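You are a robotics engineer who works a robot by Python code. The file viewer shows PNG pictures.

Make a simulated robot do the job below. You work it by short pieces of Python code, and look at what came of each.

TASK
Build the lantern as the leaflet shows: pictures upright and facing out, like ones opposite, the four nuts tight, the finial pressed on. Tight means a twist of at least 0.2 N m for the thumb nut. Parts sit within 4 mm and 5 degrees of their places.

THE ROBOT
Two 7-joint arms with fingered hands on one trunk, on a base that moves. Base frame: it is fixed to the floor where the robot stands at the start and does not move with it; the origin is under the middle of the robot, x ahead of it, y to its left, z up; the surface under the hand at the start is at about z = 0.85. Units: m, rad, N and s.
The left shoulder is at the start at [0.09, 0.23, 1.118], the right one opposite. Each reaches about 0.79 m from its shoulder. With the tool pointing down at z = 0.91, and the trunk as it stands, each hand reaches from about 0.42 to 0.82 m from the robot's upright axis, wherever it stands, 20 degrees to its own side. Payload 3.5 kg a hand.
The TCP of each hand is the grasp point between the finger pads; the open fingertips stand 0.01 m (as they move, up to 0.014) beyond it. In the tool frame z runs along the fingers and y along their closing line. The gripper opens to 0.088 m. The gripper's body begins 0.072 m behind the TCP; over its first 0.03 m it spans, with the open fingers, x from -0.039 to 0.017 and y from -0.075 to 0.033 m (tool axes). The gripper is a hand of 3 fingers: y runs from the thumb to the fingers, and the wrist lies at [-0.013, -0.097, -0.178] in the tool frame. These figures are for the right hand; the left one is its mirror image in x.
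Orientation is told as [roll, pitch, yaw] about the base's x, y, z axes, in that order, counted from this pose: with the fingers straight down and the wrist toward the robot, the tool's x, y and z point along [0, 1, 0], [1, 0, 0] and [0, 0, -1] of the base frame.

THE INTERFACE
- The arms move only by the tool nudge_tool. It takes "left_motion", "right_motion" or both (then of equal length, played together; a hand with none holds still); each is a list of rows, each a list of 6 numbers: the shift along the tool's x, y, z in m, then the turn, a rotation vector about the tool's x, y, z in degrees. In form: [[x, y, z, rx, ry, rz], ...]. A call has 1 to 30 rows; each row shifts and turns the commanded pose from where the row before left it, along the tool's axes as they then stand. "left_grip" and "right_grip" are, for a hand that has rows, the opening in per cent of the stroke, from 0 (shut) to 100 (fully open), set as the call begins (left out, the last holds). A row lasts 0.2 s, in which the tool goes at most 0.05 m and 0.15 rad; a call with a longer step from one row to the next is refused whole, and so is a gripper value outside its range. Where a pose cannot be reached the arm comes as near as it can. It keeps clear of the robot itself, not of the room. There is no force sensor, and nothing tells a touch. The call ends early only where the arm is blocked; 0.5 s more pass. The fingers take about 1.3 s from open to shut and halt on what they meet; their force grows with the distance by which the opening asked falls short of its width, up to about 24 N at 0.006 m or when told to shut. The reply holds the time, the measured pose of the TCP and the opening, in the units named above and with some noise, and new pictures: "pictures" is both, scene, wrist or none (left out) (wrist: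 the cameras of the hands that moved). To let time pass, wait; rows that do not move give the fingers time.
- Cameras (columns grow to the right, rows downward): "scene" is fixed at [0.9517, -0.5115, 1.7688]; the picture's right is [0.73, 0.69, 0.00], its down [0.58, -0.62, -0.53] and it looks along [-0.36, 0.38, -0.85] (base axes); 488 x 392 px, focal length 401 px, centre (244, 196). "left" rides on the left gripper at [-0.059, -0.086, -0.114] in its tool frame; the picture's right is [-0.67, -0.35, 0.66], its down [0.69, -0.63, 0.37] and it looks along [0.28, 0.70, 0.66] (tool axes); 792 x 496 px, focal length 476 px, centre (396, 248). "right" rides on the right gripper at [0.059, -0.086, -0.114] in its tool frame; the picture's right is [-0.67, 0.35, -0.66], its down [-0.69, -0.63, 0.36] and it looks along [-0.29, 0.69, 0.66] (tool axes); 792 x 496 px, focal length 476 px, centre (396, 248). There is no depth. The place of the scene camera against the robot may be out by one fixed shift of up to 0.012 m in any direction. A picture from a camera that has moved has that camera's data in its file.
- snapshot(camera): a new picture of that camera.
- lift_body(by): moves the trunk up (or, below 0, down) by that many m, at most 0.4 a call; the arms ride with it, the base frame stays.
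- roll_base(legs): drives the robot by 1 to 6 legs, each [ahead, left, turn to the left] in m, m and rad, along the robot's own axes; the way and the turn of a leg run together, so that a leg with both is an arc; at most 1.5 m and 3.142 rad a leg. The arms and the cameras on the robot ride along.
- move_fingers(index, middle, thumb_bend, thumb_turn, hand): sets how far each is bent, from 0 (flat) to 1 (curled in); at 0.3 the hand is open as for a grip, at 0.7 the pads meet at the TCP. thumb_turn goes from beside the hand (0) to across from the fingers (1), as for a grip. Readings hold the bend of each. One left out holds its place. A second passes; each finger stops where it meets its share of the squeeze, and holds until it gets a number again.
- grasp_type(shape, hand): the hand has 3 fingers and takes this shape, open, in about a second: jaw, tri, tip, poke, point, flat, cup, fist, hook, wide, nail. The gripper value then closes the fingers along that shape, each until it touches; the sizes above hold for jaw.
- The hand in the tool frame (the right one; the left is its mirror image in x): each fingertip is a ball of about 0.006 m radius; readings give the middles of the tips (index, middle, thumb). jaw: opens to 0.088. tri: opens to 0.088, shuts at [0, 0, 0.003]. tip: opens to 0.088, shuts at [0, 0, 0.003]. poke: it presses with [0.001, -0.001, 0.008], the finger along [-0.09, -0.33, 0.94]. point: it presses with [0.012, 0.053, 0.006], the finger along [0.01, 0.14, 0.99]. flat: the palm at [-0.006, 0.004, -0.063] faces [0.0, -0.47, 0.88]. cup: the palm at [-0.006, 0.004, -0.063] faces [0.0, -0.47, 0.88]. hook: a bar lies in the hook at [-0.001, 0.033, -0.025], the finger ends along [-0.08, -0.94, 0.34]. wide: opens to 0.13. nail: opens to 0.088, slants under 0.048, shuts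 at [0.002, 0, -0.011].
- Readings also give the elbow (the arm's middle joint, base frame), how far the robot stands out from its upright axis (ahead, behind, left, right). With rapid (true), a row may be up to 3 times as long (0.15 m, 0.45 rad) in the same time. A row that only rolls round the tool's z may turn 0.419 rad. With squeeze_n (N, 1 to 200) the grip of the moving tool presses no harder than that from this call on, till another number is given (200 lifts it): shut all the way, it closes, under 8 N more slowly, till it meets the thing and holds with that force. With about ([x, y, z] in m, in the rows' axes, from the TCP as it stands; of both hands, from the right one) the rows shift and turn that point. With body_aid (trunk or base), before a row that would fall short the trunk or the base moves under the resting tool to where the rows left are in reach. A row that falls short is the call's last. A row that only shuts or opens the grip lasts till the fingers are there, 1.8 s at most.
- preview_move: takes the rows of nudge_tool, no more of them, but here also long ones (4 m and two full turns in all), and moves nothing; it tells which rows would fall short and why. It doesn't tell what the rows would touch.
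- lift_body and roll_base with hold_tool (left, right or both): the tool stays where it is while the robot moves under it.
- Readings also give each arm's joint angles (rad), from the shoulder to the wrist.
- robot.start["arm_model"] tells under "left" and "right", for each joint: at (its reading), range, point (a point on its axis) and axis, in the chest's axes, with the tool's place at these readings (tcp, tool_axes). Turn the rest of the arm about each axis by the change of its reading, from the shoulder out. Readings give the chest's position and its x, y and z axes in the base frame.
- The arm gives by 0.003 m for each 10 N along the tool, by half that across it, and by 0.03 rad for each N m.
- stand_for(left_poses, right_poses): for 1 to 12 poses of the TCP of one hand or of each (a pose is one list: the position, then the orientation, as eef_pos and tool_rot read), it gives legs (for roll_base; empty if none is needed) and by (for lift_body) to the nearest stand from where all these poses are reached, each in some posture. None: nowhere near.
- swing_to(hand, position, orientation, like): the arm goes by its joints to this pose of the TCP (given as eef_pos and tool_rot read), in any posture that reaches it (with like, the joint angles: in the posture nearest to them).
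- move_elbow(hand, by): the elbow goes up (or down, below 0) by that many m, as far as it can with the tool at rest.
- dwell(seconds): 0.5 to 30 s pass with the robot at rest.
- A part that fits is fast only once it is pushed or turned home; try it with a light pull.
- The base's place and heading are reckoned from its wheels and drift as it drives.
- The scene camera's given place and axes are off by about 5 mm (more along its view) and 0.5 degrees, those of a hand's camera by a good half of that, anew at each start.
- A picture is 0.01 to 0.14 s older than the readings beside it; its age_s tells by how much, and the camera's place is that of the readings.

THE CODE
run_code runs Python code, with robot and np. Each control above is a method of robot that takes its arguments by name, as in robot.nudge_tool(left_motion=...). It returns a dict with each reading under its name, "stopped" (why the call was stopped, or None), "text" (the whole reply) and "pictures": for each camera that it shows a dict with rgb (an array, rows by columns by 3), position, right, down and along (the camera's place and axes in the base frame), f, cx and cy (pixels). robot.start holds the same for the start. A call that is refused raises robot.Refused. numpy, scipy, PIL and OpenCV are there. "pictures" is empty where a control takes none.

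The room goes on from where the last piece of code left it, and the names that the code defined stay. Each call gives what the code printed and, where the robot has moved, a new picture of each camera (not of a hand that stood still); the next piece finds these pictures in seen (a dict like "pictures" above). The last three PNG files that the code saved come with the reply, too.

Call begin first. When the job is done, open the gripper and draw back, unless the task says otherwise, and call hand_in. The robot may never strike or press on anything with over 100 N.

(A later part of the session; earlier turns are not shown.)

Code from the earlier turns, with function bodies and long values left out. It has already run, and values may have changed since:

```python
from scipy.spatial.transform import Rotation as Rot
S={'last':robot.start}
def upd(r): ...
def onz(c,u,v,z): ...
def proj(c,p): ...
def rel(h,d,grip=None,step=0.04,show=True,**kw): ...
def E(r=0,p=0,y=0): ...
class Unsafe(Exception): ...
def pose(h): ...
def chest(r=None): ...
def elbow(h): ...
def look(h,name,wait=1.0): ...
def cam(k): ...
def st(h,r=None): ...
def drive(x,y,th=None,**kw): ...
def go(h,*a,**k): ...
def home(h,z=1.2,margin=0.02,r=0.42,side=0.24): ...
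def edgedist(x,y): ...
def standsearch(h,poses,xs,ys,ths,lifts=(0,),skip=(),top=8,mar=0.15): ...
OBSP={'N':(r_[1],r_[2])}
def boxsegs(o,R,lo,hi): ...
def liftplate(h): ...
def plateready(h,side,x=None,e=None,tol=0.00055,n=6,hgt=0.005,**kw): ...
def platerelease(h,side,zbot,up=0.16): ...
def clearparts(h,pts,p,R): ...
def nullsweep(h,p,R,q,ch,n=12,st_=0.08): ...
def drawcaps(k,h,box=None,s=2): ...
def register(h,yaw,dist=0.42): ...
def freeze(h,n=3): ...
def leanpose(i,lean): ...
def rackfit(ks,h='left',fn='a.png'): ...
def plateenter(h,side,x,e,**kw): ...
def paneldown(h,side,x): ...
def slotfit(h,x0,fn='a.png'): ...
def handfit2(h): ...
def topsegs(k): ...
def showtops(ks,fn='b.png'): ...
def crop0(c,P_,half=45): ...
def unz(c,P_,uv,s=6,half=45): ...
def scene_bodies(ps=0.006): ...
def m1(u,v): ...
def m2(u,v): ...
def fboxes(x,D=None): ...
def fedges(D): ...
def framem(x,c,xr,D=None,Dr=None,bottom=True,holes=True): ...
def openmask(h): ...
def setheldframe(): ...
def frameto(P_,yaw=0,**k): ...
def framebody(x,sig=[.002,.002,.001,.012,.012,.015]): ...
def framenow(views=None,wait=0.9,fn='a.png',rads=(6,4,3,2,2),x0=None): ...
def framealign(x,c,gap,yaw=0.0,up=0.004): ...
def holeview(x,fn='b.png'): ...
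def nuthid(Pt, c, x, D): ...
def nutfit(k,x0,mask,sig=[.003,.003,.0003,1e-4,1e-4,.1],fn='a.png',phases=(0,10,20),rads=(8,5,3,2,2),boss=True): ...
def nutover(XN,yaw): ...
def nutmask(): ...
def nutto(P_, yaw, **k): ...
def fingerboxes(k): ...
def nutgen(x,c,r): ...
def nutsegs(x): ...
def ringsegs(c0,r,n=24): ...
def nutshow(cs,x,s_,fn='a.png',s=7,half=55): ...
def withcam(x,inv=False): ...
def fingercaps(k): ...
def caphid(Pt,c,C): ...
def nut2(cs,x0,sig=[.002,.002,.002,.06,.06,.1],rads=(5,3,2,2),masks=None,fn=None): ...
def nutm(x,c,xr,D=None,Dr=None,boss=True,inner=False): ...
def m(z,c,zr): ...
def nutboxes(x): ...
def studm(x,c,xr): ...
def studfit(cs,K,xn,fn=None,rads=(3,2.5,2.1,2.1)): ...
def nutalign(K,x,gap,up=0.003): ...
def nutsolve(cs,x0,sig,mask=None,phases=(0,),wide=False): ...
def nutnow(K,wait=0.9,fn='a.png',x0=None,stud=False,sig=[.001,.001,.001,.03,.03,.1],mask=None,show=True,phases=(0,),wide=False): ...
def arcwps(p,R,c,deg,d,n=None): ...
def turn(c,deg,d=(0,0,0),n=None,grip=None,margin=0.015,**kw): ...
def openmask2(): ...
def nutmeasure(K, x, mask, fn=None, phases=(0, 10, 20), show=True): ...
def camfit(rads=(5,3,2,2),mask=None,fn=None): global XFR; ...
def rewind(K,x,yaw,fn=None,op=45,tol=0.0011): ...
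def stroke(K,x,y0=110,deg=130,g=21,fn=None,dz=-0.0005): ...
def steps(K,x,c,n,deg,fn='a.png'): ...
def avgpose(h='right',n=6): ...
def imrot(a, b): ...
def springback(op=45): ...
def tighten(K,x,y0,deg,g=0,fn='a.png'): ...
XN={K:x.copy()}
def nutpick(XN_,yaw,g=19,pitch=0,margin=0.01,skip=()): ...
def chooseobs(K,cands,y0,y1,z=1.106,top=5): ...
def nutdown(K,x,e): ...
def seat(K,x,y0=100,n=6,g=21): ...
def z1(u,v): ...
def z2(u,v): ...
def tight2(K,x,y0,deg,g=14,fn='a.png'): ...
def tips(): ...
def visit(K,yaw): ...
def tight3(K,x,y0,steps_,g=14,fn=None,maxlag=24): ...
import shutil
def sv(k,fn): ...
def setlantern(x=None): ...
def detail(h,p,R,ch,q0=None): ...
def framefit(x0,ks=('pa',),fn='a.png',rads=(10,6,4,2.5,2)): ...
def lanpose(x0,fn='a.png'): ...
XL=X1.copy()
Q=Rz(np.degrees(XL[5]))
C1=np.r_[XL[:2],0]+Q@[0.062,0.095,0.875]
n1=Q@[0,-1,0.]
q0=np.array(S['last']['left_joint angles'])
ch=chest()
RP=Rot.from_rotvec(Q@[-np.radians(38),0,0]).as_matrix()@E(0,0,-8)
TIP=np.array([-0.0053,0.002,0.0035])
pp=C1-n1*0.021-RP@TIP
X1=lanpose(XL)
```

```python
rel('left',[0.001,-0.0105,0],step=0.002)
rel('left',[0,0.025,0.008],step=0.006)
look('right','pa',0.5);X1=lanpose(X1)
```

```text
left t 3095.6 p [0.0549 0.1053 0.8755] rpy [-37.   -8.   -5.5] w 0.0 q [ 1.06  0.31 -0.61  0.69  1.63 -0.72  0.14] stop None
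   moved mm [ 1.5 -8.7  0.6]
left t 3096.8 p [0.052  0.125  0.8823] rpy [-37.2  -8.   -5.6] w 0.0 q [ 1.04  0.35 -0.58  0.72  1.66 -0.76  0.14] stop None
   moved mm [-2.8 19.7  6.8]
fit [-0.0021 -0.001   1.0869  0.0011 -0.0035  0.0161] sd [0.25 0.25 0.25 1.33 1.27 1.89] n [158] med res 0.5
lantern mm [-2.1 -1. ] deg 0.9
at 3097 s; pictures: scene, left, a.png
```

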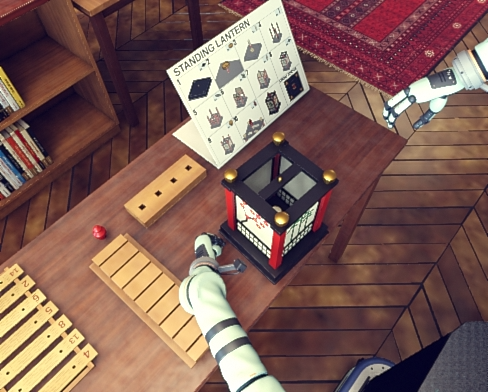

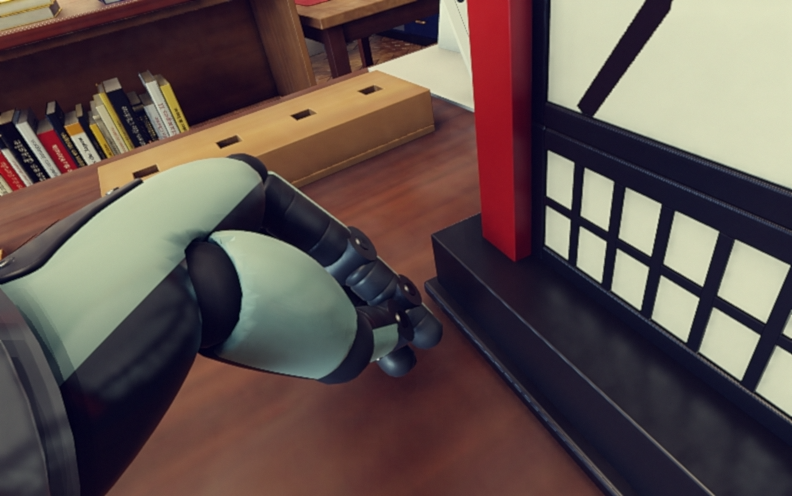

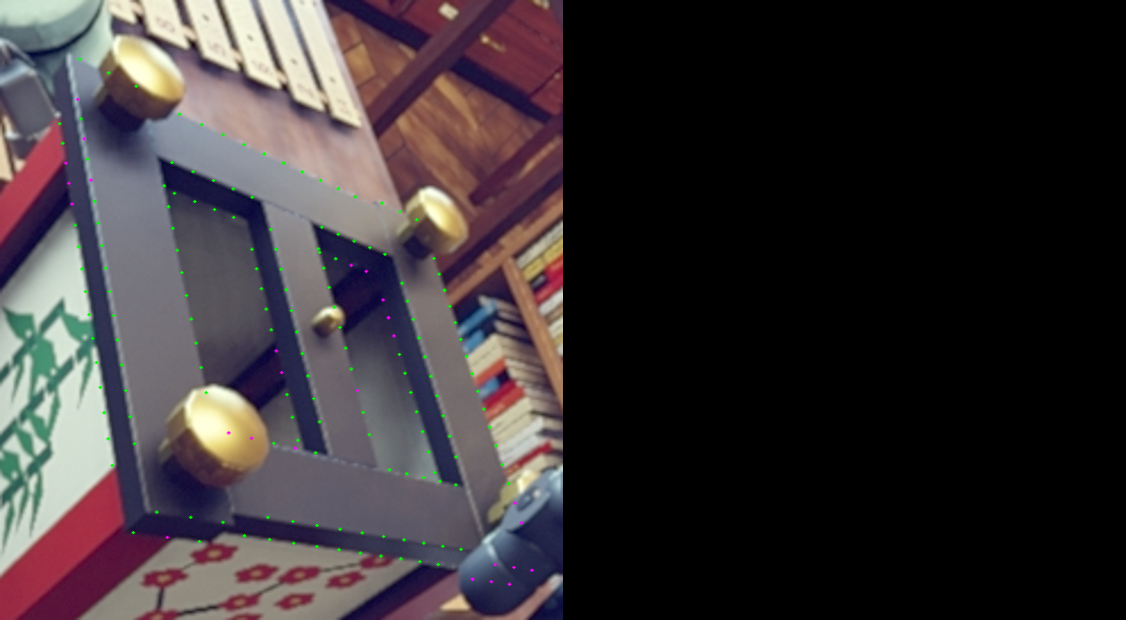

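```python
setlantern(X1)
p,R=pose('left');go('left',p+[0,0.04,0.06],R,margin=0.02)
go('left',[-0.05,0.22,1.05],R,margin=0.025)
upd(robot.nudge_tool(left_motion=[[0]*6]*3,left_grip=22,squeeze_n=6))
go('left',[-0.15,0.27,1.12],E(0,0,7),margin=0.025)
home('right',z=1.2,r=0.40,side=0.25)
upd(robot.lift_body(by=0.1));home('left',z=1.22,r=0.38,side=0.27)
drive(-0.512,-0.012);setlantern()
register('left',-35)
```

```text
left t 3098.5 p [0.0501 0.1657 0.943 ] rpy [-37.2  -8.   -5.6] w 0.0 q [ 1.05  0.51 -0.58  0.92  1.67 -0.89  0.33] stop None
   err mm [-2.   1.1  0.9] deg [0. 0. 0.] clear (0.081, 'palm', 'table')
left t 3100.1 p [-0.0486  0.2203  1.0507] rpy [-37.2  -8.   -5.6] w 0.0 q [ 0.91  0.97 -0.56  1.6   1.72 -1.01  0.8 ] stop None
   err mm [1.4 0.3 0.7] deg [0. 0. 0.] clear (0.104, 'cam', 'lantern')
left t 3104.4 p [-0.1497  0.268   1.1192] rpy [-0.  -0.3  7.1] w 0.0191 q [ 1.32  1.29 -0.85  2.08  1.74 -1.77  1.63] stop None
   err mm [ 0.3 -2.  -0.8] deg [ 0.  -0.3  0.1] clear (0.204, 'palm', 'lantern')
right t 3106.0 p [-0.1878 -0.2149  1.2019] rpy [-0.1  0.   6.1] w 0.0392 q [ 1.84  1.66 -1.17  2.29  2.09 -1.69  1.62] stop None
left t 3109.2 p [-0.2659  0.2987  1.2206] rpy [0.  0.2 6.4] w 0.0191 q [ 1.28  1.68 -0.93  2.4   1.8  -1.52  1.58] stop None
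base [-0.516  -0.0169] 6.5 [0.46, 0.251, 0.585, 0.563] None epoch 19
fit [ 0.0007 -0.0006  0.0001  0.0238] sd [0.06 0.08 0.27 0.51] n [127] med res 0.2
[-0.5174 -0.0041  0.0897]
at 3115 s; pictures: scene, right, left, b.png
```

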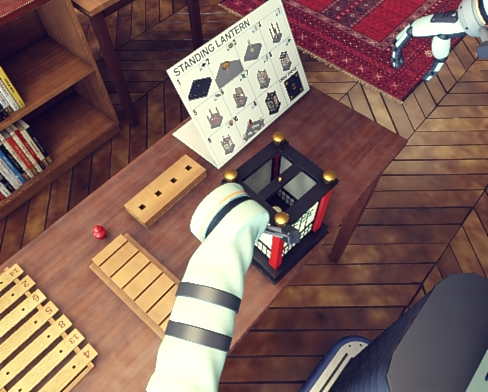

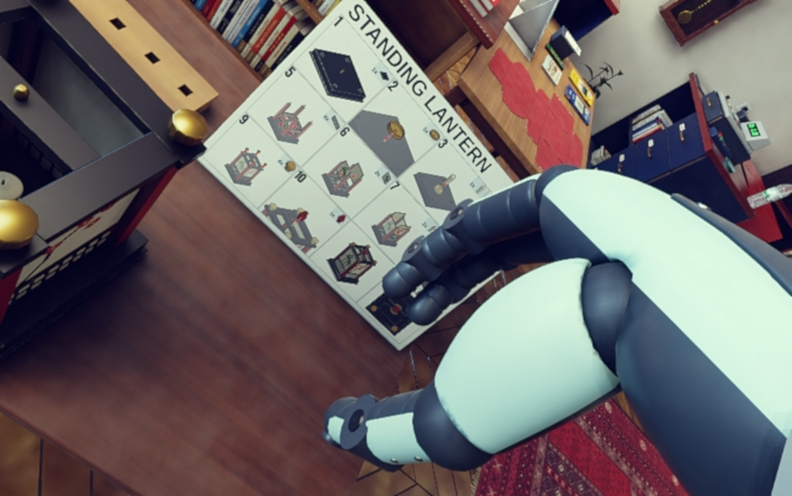

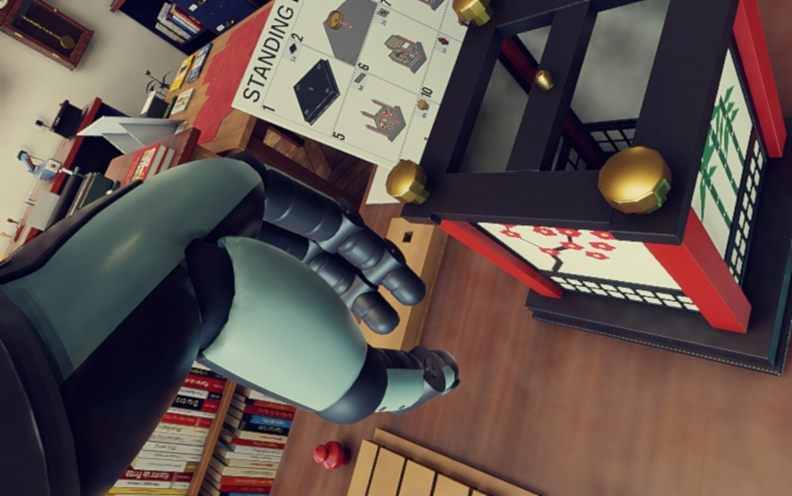

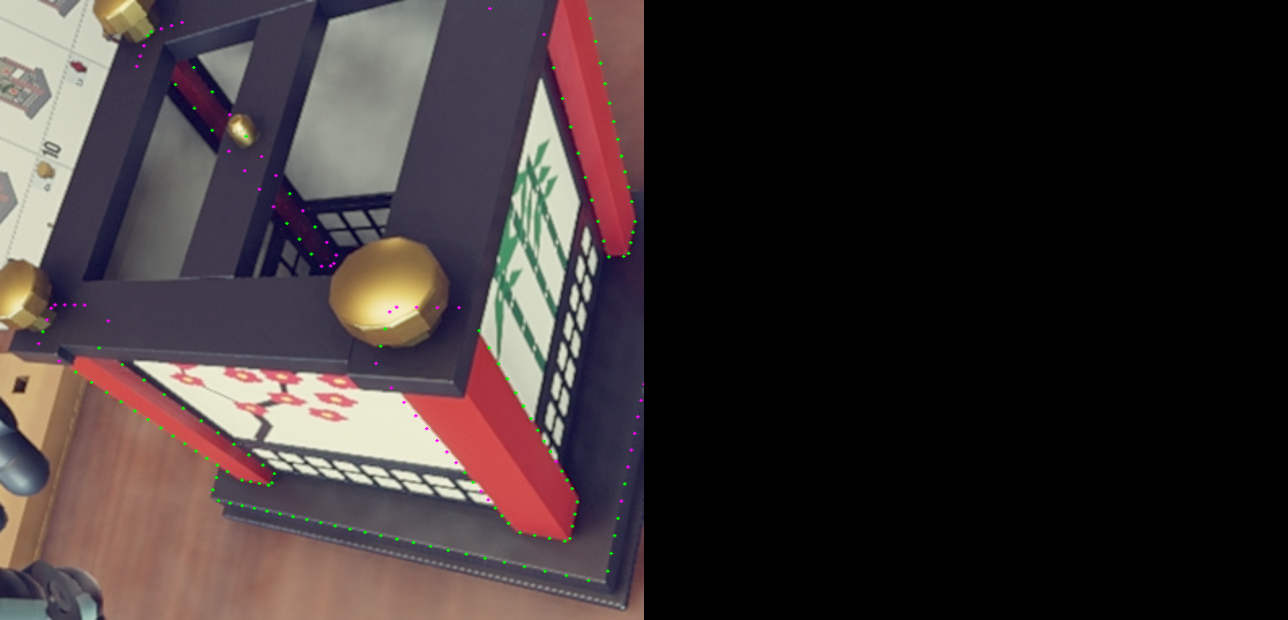

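```python
def springback(op=45):
    look('right','s0',0);look('right','s1',0.3);upd(robot.nudge_tool(right_motion=[[0]*6]))
    t=np.array(S['last']['right_fingertips'])
    if t[:2,1].max()-t[2,1]<0.026:
        rel('right',[0,0,0.028],step=0.007);raise Unsafe('thumb rolled off; lifted before opening')
    upd(robot.nudge_tool(right_motion=[[0]*6]*2,right_grip=op));look('right','s2',0.8)
    z0,n,e=imrot('s0','s2');z1,n,e=imrot('s1','s2')
    print('  spring back mrad',(z0[:3]*1000).round(1),(z1[:3]*1000).round(1),'mm',(z0[3:]*1000).round(1),n,e.round(2),'=> torque %.2f %.2f'%(-z0[2]/0.03,-z1[2]/0.03));return -z0[2]/0.03
pl,Rl=OBSP[(-0.07,0.07)]
go('left',pl+[-0.01,0.01,0.06],Rl,margin=0.02,show=False);go('left',pl,Rl,margin=0.02,show=False)
NT=np.array([0.0008,0.0006,-0.002]);K=(-0.07,0.07);XN[K][:3]=[-0.0701,0.0699,1.1087]
go('right',[-0.08,-0.05,1.19],E(0,0,15),margin=0.02)
x,dw=visit(K,15)
```

```text
right t 3122.1 p [-0.0792 -0.0493  1.19  ] rpy [ 0.1  0.2 14.8] w 0.0392 q [ 1.56  1.   -1.21  2.17  1.66 -1.71  1.9 ] stop None
   err mm [0.8 0.7 0. ] deg [ 0.1  0.2 -0.2] clear (0.137, 'palm', 'lantern')
right t 3124.4 p [-0.0692  0.068   1.15  ] rpy [-0.2 -0.3 15.2] w 0.0392 q [ 1.61  0.6  -1.32  1.88  1.54 -1.73  2.02] stop None
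   err mm [ 1.2 -0.9  0. ] deg [-0.1 -0.3  0.2] clear (0.097, 'palm', 'lantern')
right t 3125.4 p [-0.0717  0.0675  1.1207] rpy [ 0.3  0.2 14.7] w 0.0392 q [ 1.54  0.57 -1.33  1.88  1.46 -1.73  2.05] stop None
   err mm [-1.3 -1.5  0. ] deg [ 0.2  0.2 -0.3] clear (0.105, 'cuff', 'lantern')
bottom-stud [ 0.4  0.  -6.4] over frame -0.0 tilt/yaw [ 0.2 -0.6 23.3] n [70, 102] None 0.25 ih [ 0.5 -0.2 11.9] stud [-0.0708  0.0693  1.0935] fr [  -2.4   -0.1 1087.1] -0.5
offset [ -0.7  -0.5 -13.9]
bottom-stud [ 0.2  0.  -6.4] over frame -0.0 tilt/yaw [ 0.  -0.3 53. ] n [70, 104] None 0.24 ih [ 0.7  0.1 11.2] stud [-0.0708  0.0693  1.0935] fr [  -2.2   -0.  1087.1] -0.2
offset [ -0.5  -0.2 -13.2]
at 3128 s; pictures: scene, right, left, a.png
```

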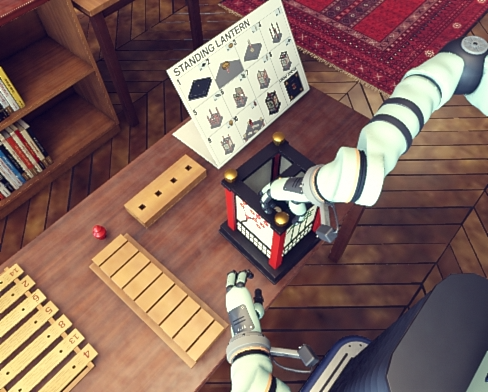

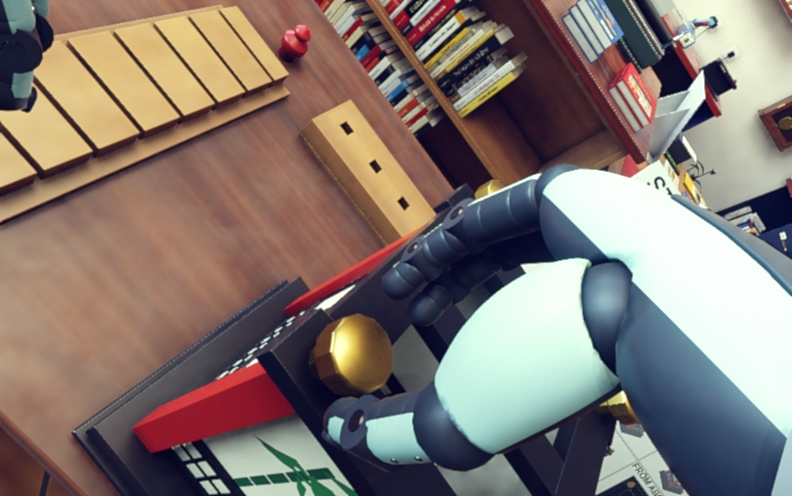

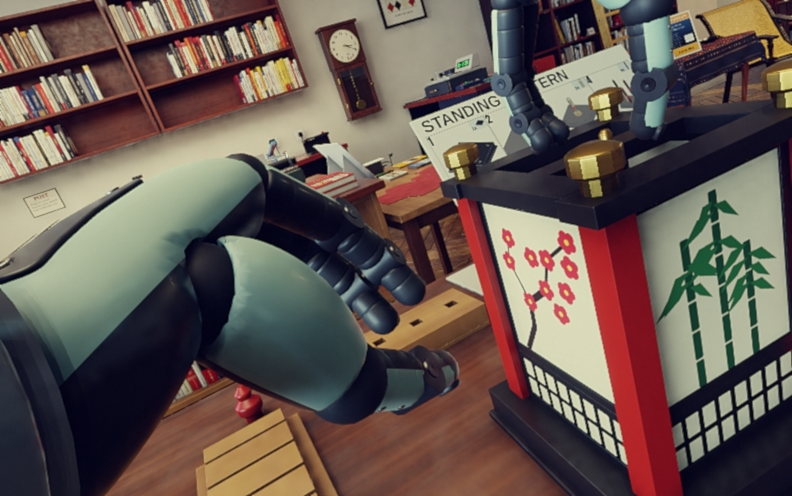

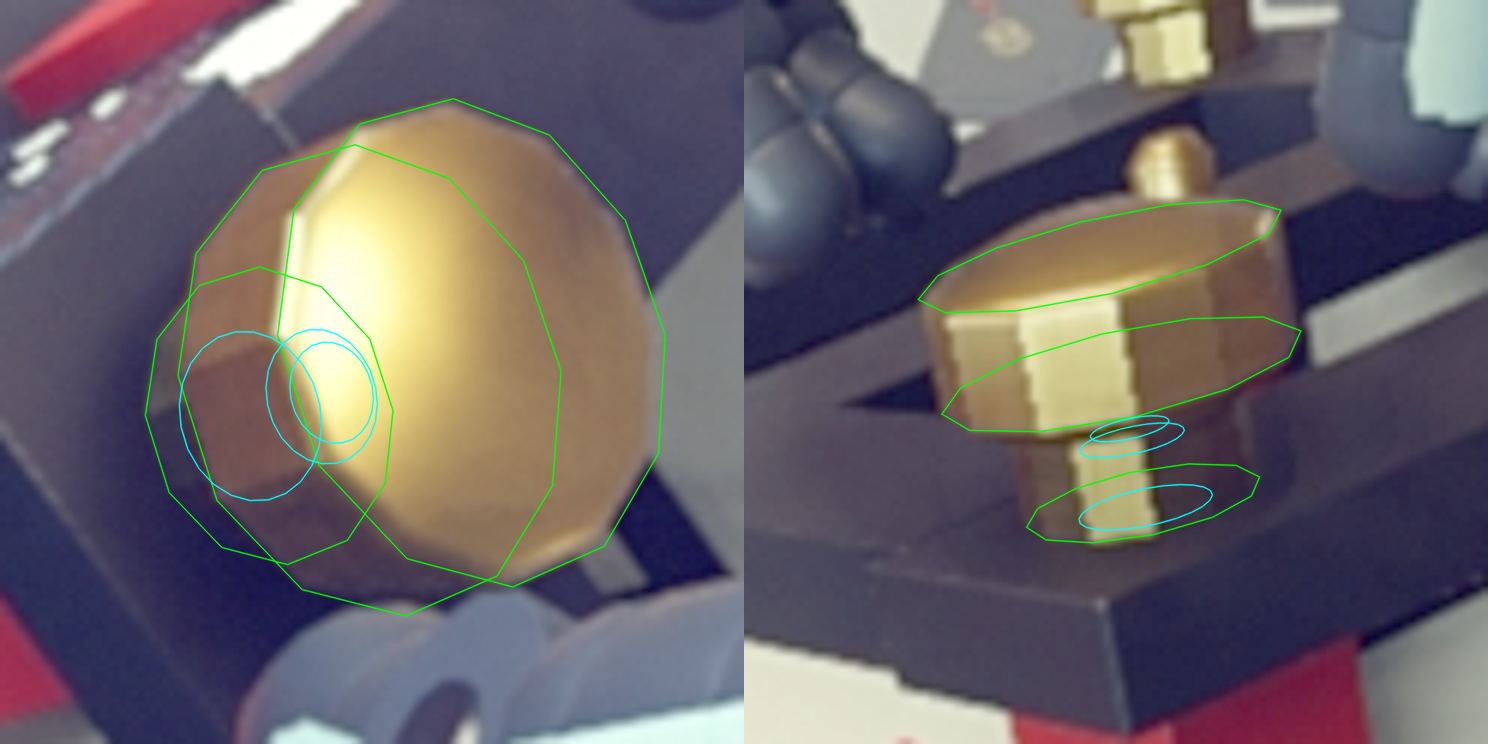

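```python
XN[K]=x.copy()
K=(0.07,-0.07);XN[K][:3]=[0.0697,-0.070,1.1087];x,dw=visit(K,55);XN[K]=x.copy();shutil.copy('a.png','c.png')
rel('right',[0,0,0.035],step=0.012,show=False)
K=(-0.07,-0.07);pl,Rl=OBSP[K];p,R=pose('left')
go('left',p+[0,0,0.07],R,margin=0.02,show=False);go('left',pl,Rl,margin=0.02)
x,dw=visit(K,40)
```

```text
right t 3131.5 p [ 0.0712 -0.0714  1.1496] rpy [ 0.1 -0.1 55.3] w 0.0392 q [ 1.28  0.84 -0.97  1.4   1.87 -1.29  0.25] stop None
   err mm [ 1.2 -0.5 -0.4] deg [0.2 0.  0.3] clear (0.097, 'palm', 'lantern')
right t 3132.5 p [ 0.0689 -0.0704  1.12  ] rpy [ 0.2  0.1 54.8] w 0.0392 q [ 1.23  0.83 -0.98  1.41  1.81 -1.23  0.24] stop None
   err mm [-1.1  0.6 -0.7] deg [ 0.   0.2 -0.2] clear (0.105, 'cuff', 'lantern')
bottom-stud [-0.3 -0.  -6. ] over frame -0.2 tilt/yaw [ 0.4 -0.2 27.1] n [67, 115] None 0.37 ih [-0.4 -0.2 10.8] stud [ 0.0705 -0.07    1.0929] fr [  -1.5   -0.1 1087.1] 0.2
offset [  0.5  -1.4 -12.8]
bottom-stud [-0.2 -0.2 -6. ] over frame -0.2 tilt/yaw [ 0.4 -0.2 26.9] n [75, 115] None 0.4 ih [ 0.9  0.7 11.3] stud [ 0.0705 -0.07    1.0929] fr [  -1.4   -0.2 1087.1] 0.2
offset [ -0.1   0.1 -13.3]
left t 3138.6 p [-0.1149  0.1198  1.1531] rpy [-13.9 -25.  -34.9] w 0.0191 q [ 0.81  1.19 -0.8   2.31  1.14 -0.74  0.95] stop None
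   err mm [-0.5  0.2  0.2] deg [-0.  -0.4 -0.1] clear (0.122, 'palm', 'lantern')
right t 3141.4 p [-0.0701 -0.0691  1.1498] rpy [-0.4 -0.1 40.2] w 0.0392 q [ 1.27  1.1  -1.07  2.15  1.54 -1.35  1.17] stop None
   err mm [-0.3  1.4 -0.2] deg [-0.3 -0.3  0.2] clear (0.097, 'palm', 'lantern')
right t 3142.4 p [-0.07   -0.071   1.1214] rpy [ 0.3  0.2 39.7] w 0.0392 q [ 1.21  1.08 -1.09  2.14  1.46 -1.31  1.16] stop None
   err mm [-0.2 -0.5  0.3] deg [ 0.1  0.3 -0.3] clear (0.106, 'cuff', 'lantern')
bottom-stud [ 0.6 -0.6 -6.7] over frame -0.2 tilt/yaw [-0.1  0.4 11.2] n [61, 113] None 0.4 ih [ 0.6 -1.6 13.4] stud [-0.0706 -0.0702  1.0936] fr [  -1.6    0.3 1087.1] 0.2
offset [ -1.6  -1.5 -15.4]
bottom-stud [ 0.5 -0.4 -6.7] over frame -0.2 tilt/yaw [-0.4  0.6 11.5] n [75, 113] None 0.4 ih [ 1.1  0.5 12.7] stud [-0.0706 -0.0702  1.0936] fr [  -1.8    0.5 1087.1] 0.3
offset [ -0.3   0.2 -14.7]
at 3145 s; pictures: scene, right, left, c.png, a.png
```

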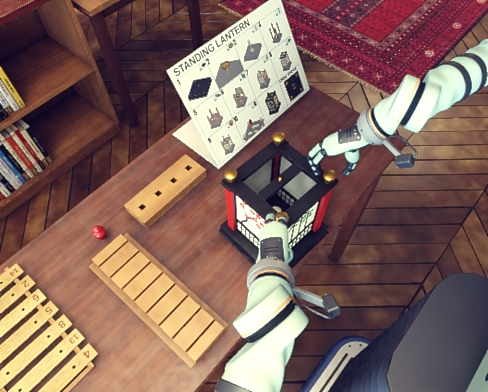

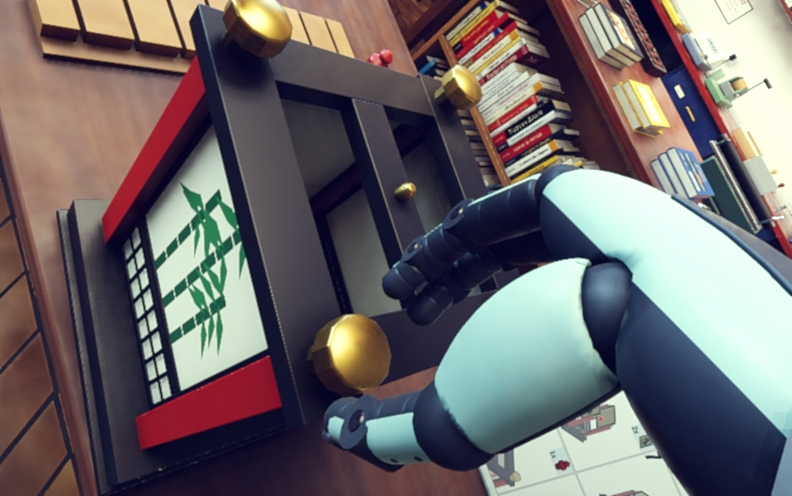

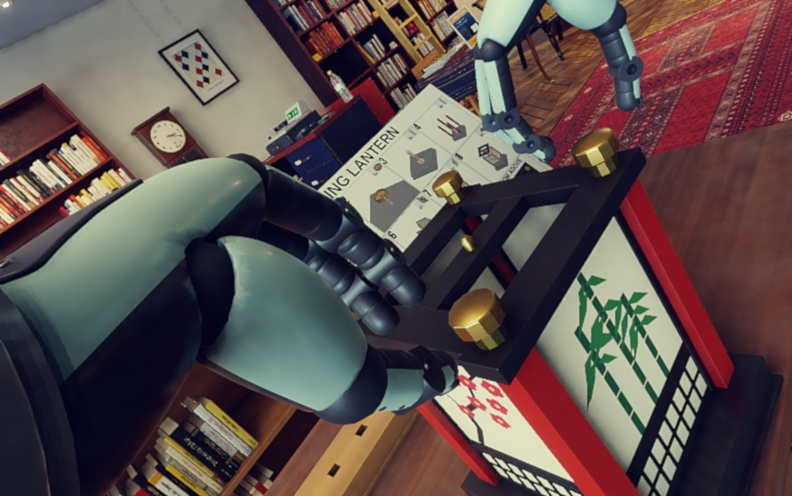

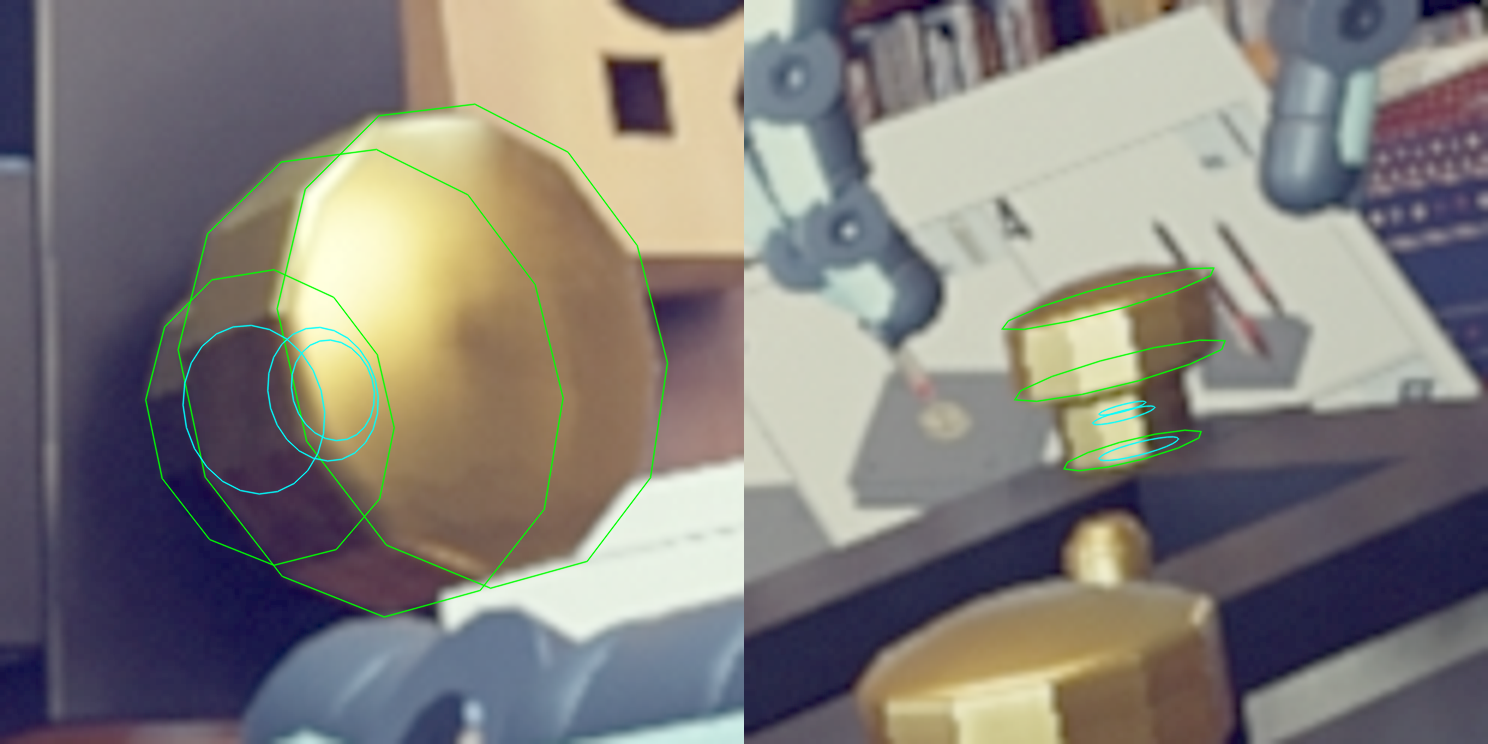

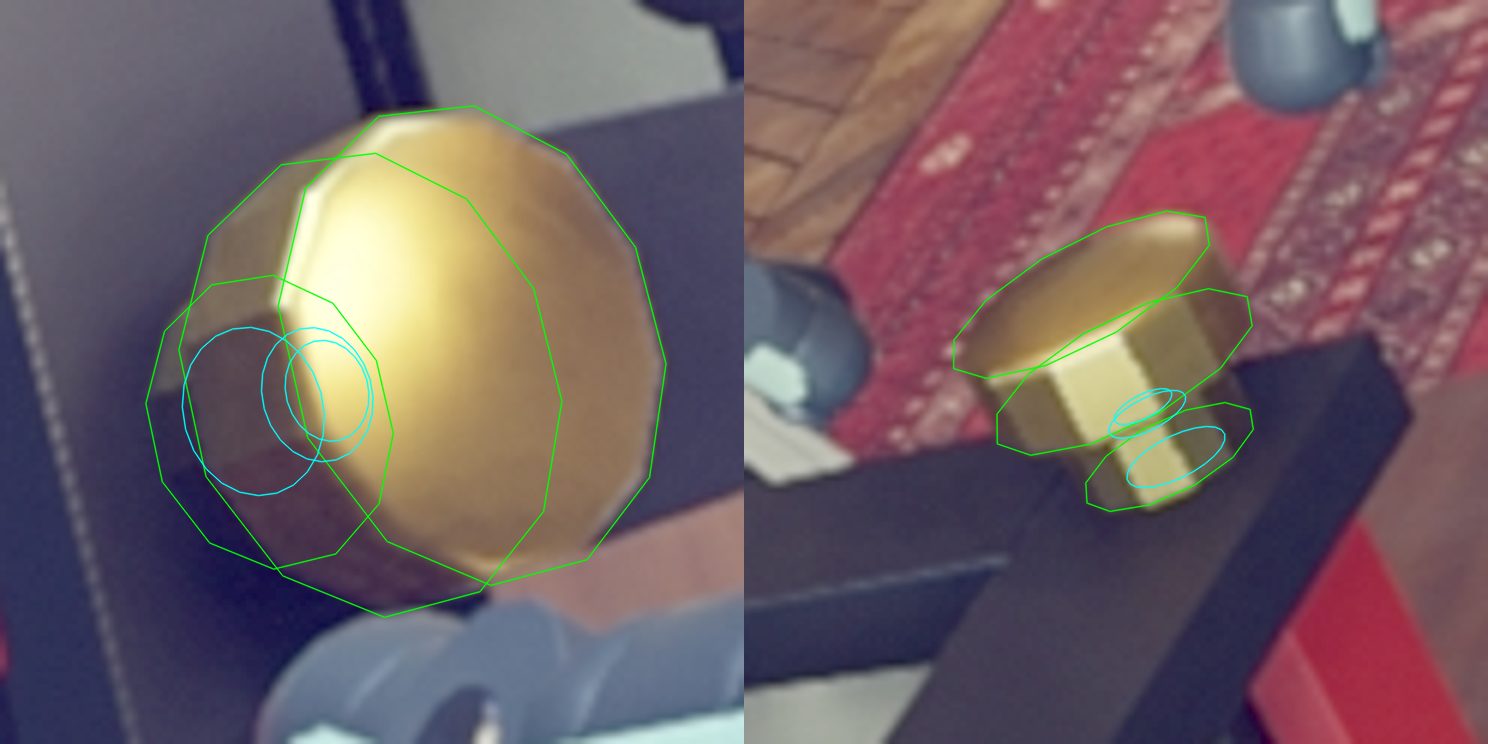

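```python
rel('right',dw*[0,0,0.92],step=0.004,show=False)
x,T=tight2(K,x,40,28,g=13,fn=None)
```

```text
centred [ 0.6 -0.5  0.4] tries 2
  turned; pos err [ 0.8 -0.8  0.8] rot err [0.4  0.03 0.38] yaw 12.6 (0.093, 'cuff', 'lantern') w 0.0169
  spring back mrad [-1.4  0.3 -5.5] [-0.4  0.5 -6.7] mm [-1.4 -0.8 -0. ] 79 0.04 => torque 0.18 0.22
    {'bend': [0.61, 0.64, 0.61, 1.0], 'fingertips': [[0.0054, 0.0159, 0.0025], [-0.0099, 0.0132, 0.002], [-0.0011, -0.0151, 0.002]]}
    {'bend': [0.61, 0.65, 0.61, 1.0], 'fingertips': [[0.0066, 0.0154, 0.0024], [-0.009, 0.0116, 0.0025], [-0.0035, -0.015, 0.0016]]}
bottom-stud [ 0.7 -0.7 -7.1] over frame -0.6 tilt/yaw [-0.9  1.  11.3] n [69, 115] None 0.31 ih [ 2.1  0.9 -0.7] stud [-0.0706 -0.0702  1.0936] fr [  -1.9    0.8 1087.1] 0.2
== nut turned (mod 30) 0.2 of 28 camL [ 0.2  1.4 -0.  -1.1 -0.5  1.5]
at 3158 s; pictures: scene, right, b.png
```

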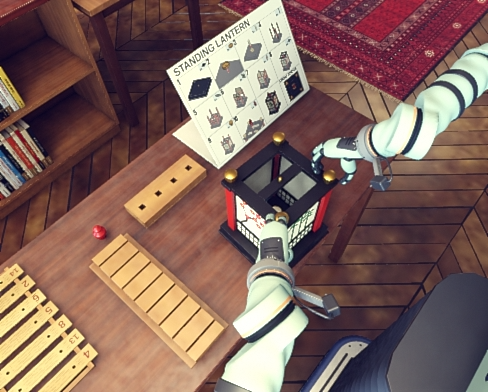

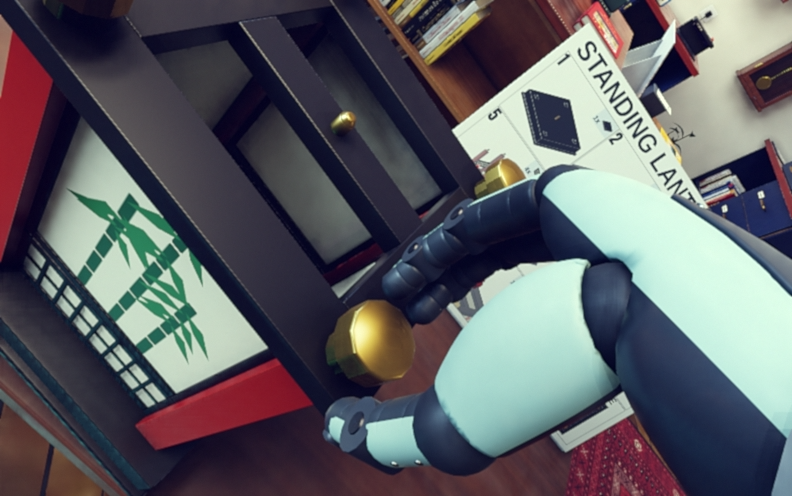

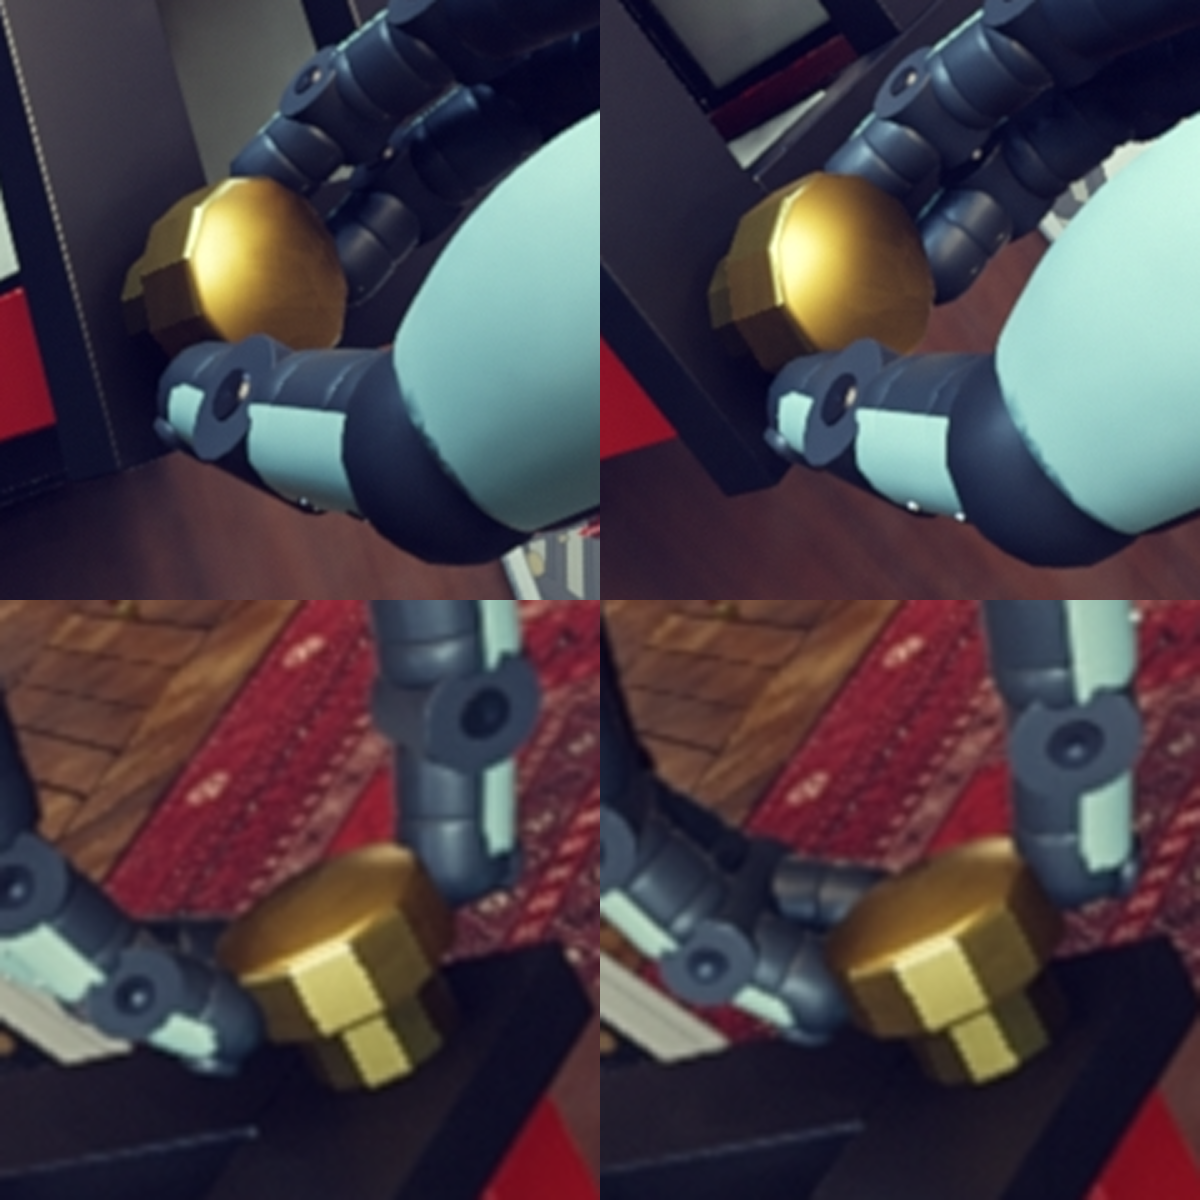

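```python
rel('right',[0,0,0.045],step=0.012,show=False)
go('right',[-0.03,-0.02,1.19],E(0,0,35),margin=0.02)
look('right','f0',0.5)
def redblob(k,guess,rad=40):
    c=cam(k);u=proj(c,guess);im=np.asarray(c['rgb']).astype(float);Y,X=np.mgrid[:im.shape[0],:im.shape[1]]
    m=(im[...,0]>1.9*im[...,1])&(im[...,0]>1.7*im[...,2])&(im[...,0]>50)&((X-u[0])**2+(Y-u[1])**2<rad**2)
    return np.array([X[m].mean(),Y[m].mean()]),m.sum(),u
uv,n,u=redblob('f0',[0.30,0.33,0.87]);print(uv,n,u);F0=onz(cam('f0'),*uv,0.868);print(F0)
uv,n,u=redblob('r1',[0.30,0.33,0.87]);print(uv,n,u);print(onz(cam('r1'),*uv,0.868))
for h,yaws in (('right',(0,20,40)),('left',(-20,0,20))):
  for yaw in yaws:
    R=E(0,0,yaw);print(h,yaw)
    standsearch(h,[(np.r_[F0[:2],0.95],R),(np.r_[F0[:2],0.87],R)],[-0.47,-0.44,-0.41],[0.0,0.1,0.2,0.3,0.35],[7,20],lifts=(0,0.05,0.1),top=2)
```

```text
right t 3161.0 p [-0.0298 -0.0198  1.1895] rpy [-0.2  0.2 34.8] w 0.0398 q [ 1.4   0.89 -1.04  1.91  1.63 -1.52  1.26] stop None
   err mm [ 0.2  0.2 -0.5] deg [-0.2  0.  -0.2] clear (0.112, 'palm', 'lantern')
[312.8396  97.4499] 449 [312.0687  91.5919]
[0.2994 0.3219 0.868 ]
[330.9985 454.4311] 668 [328.5403 461.6894]
[0.3023 0.322  0.868 ]
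right 0
(0.47, -0.47, 0.35, 20, 0.05, np.float64(0.58), 0.014, array([ 1.51,  0.77, -1.58,  0.88,  1.46, -0.97,  1.3 ]))
(np.float64(0.45), -0.47, 0.35, 20, 0.1, np.float64(0.15), 0.059, array([ 1.37,  0.52, -1.56,  0.45,  1.54, -0.83,  1.02]))
right 20
(0.38, -0.47, 0.35, 20, 0.05, np.float64(0.57), -0.005, array([ 1.44,  0.82, -1.46,  0.87,  1.6 , -0.82,  0.71]))
(0.32, -0.47, 0.3, 20, 0.05, np.float64(0.42), -0.017, array([ 1.48,  0.67, -1.45,  0.72,  1.6 , -0.85,  0.72]))
right 40
(np.float64(0.36), -0.47, 0.35, 20, 0.05, np.float64(0.39), -0.006, array([ 1.37,  0.78, -1.25,  0.69,  1.93, -0.87, -0.01]))
(0.26, -0.44, 0.35, 7, 0, np.float64(0.46), -0.028, array([ 1.58,  0.6 , -1.23,  0.76,  1.84, -1.  ,  0.15]))
left -20
(0.7, -0.41, 0.1, 7, 0, np.float64(0.53), 0.073, array([ 1.59,  0.64, -1.28,  0.83,  1.77, -0.97,  0.31]))
(0.7, -0.41, 0.2, 7, 0, np.float64(0.48), 0.073, array([ 1.66,  0.45, -1.34,  0.78,  1.68, -0.97,  0.52]))
left 0
(0.7, -0.41, 0.0, 7, 0, np.float64(0.57), 0.073, array([ 1.59,  0.79, -1.38,  0.87,  1.67, -0.95,  0.64]))
(0.7, -0.41, 0.1, 7, 0, np.float64(0.64), 0.073, array([ 1.66,  0.65, -1.45,  0.94,  1.55, -1.  ,  0.94]))
left 20
(0.7, -0.41, 0.0, 7, 0, np.float64(0.6), 0.073, array([ 1.66,  0.75, -1.52,  0.9 ,  1.53, -1.07,  1.21]))
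(0.7, -0.41, 0.1, 7, 0, np.float64(0.61), 0.073, array([ 1.73,  0.58, -1.57,  0.91,  1.51, -1.17,  1.44]))
at 3161 s; pictures: scene, right
```

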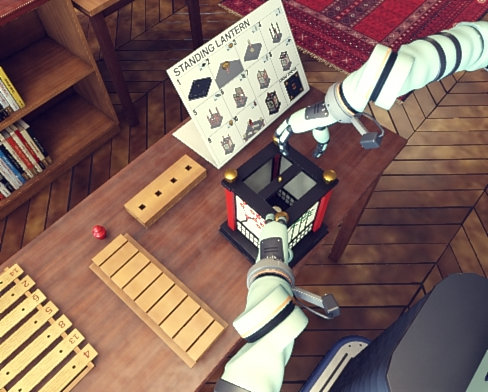

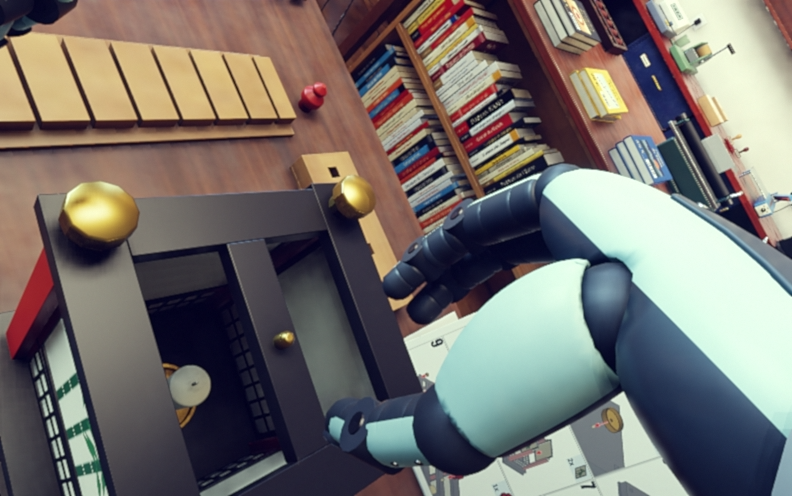

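```python
print(edgedist(-0.425,0.1))
go('right',[-0.08,-0.30,1.27],E(0,0,7),margin=0.03)
p,R=pose('left');go('left',p+[0,0.05,0.07],R,margin=0.02,show=False)
home('left',z=1.25,r=0.40,side=0.27)
drive(-0.425,0.1,7)
print(elbow('right'),elbow('left'))
```

```text
0.294482952713124
right t 3164.2 p [-0.0798 -0.3019  1.2705] rpy [0.2 0.  7.3] w 0.0398 q [ 1.25  1.82 -0.86  2.16  1.99 -1.42  1.15] stop None
   err mm [ 0.2 -1.9  0.5] deg [0.2 0.  0.3] clear (0.222, 'palm', 'lantern')
left t 3167.8 p [-0.1419  0.2996  1.2494] rpy [0.2 0.2 5.4] w 0.0191 q [ 1.34  1.63 -0.89  2.3   1.9  -1.61  1.56] stop None
base [-0.4266  0.1043] 7.1 [0.46, 0.252, 0.578, 0.596] None epoch 20
[-0.2789 -0.404   1.4029] [-0.3534  0.6277  1.3869]
at 3170 s; pictures: scene, right, left
```

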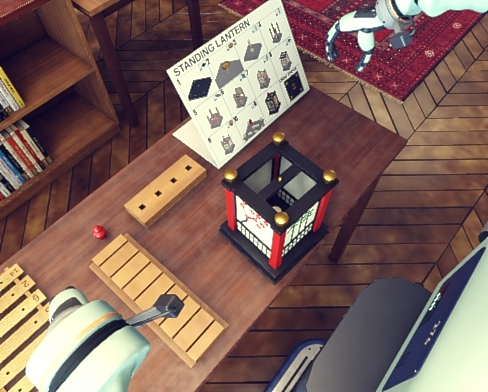

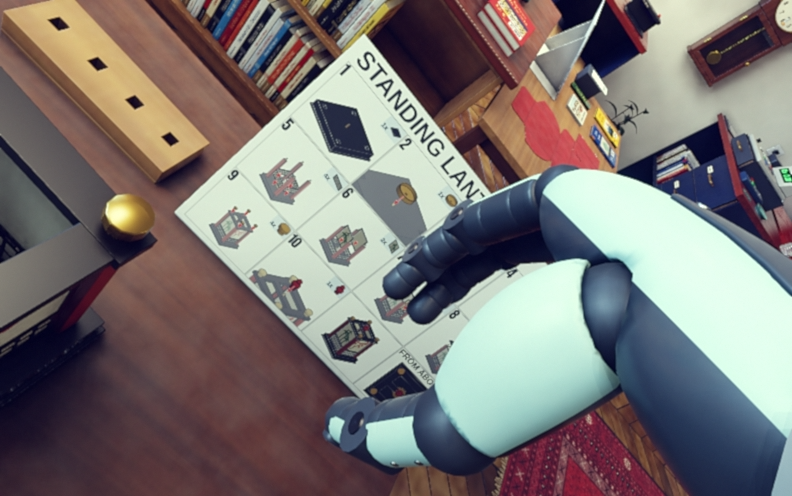

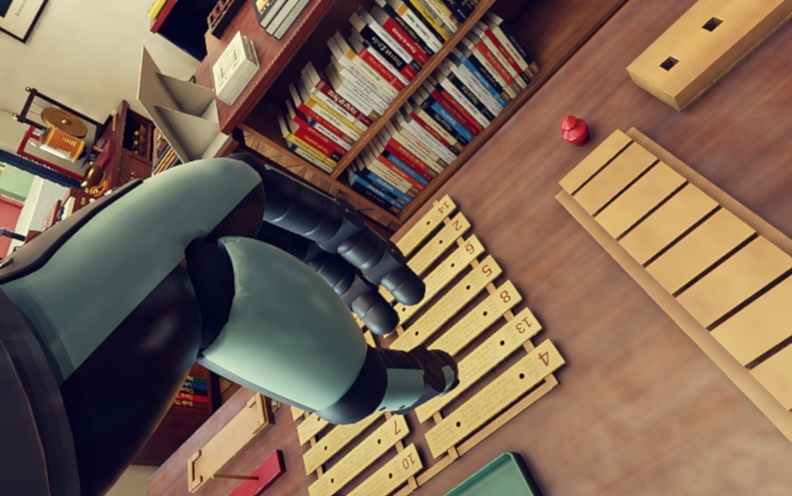

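```python
register('left',-35)
go('left',[0.08,0.33,1.15],E(0,0,0),margin=0.03)
go('right',[0.0,-0.26,1.21],E(0,0,7),margin=0.03)
r=upd(robot.lift_body(by=-0.17,hold_tool='both'));print(r['stopped']);st('left');st('right');print(elbow('left'),elbow('right'),chest()[0],r['stands out'])
```

```text
fit [-0.0007  0.0031 -0.0005  0.0029] sd [0.07 0.08 0.26 0.55] n [125] med res 0.21
[-0.4255  0.1025  0.1209]
left t 3176.9 p [0.0809 0.3299 1.1483] rpy [ 0.   0.1 -0.1] w 0.0191 q [ 1.26  1.02 -1.04  1.86  1.48 -1.54  1.46] stop None
   err mm [ 0.9 -0.1 -1.7] deg [ 0.   0.1 -0.1] clear (0.218, 'cam', 'lantern')
right t 3178.6 p [ 0.0007 -0.2604  1.2118] rpy [-0.2  0.2  7. ] w 0.0398 q [ 1.06  2.1  -1.02  2.2   1.88 -0.97  0.82] stop None
   err mm [ 0.7 -0.4  1.8] deg [-0.2  0.2 -0. ] clear (0.238, 'palm', 'lantern')
None
left t 3181.7 p [0.0813 0.3283 1.1486] rpy [ 0.1 -0.1 -0.1] w 0.0191 q [ 1.76  1.17 -0.94  1.86  2.   -1.9   1.57] stop None
right t 3181.7 p [ 0.0004 -0.2596  1.2132] rpy [-0.2  0.1  6.9] w 0.0398 q [ 1.29  2.23 -0.58  1.95  2.52 -1.59  0.82] stop None
[-0.1701  0.5599  1.2207] [-0.3385 -0.3856  1.2732] [-0.3982  0.1054  1.1239] [0.576, 0.251, 0.49, 0.571]
at 3182 s; pictures: scene, right, left, b.png
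```

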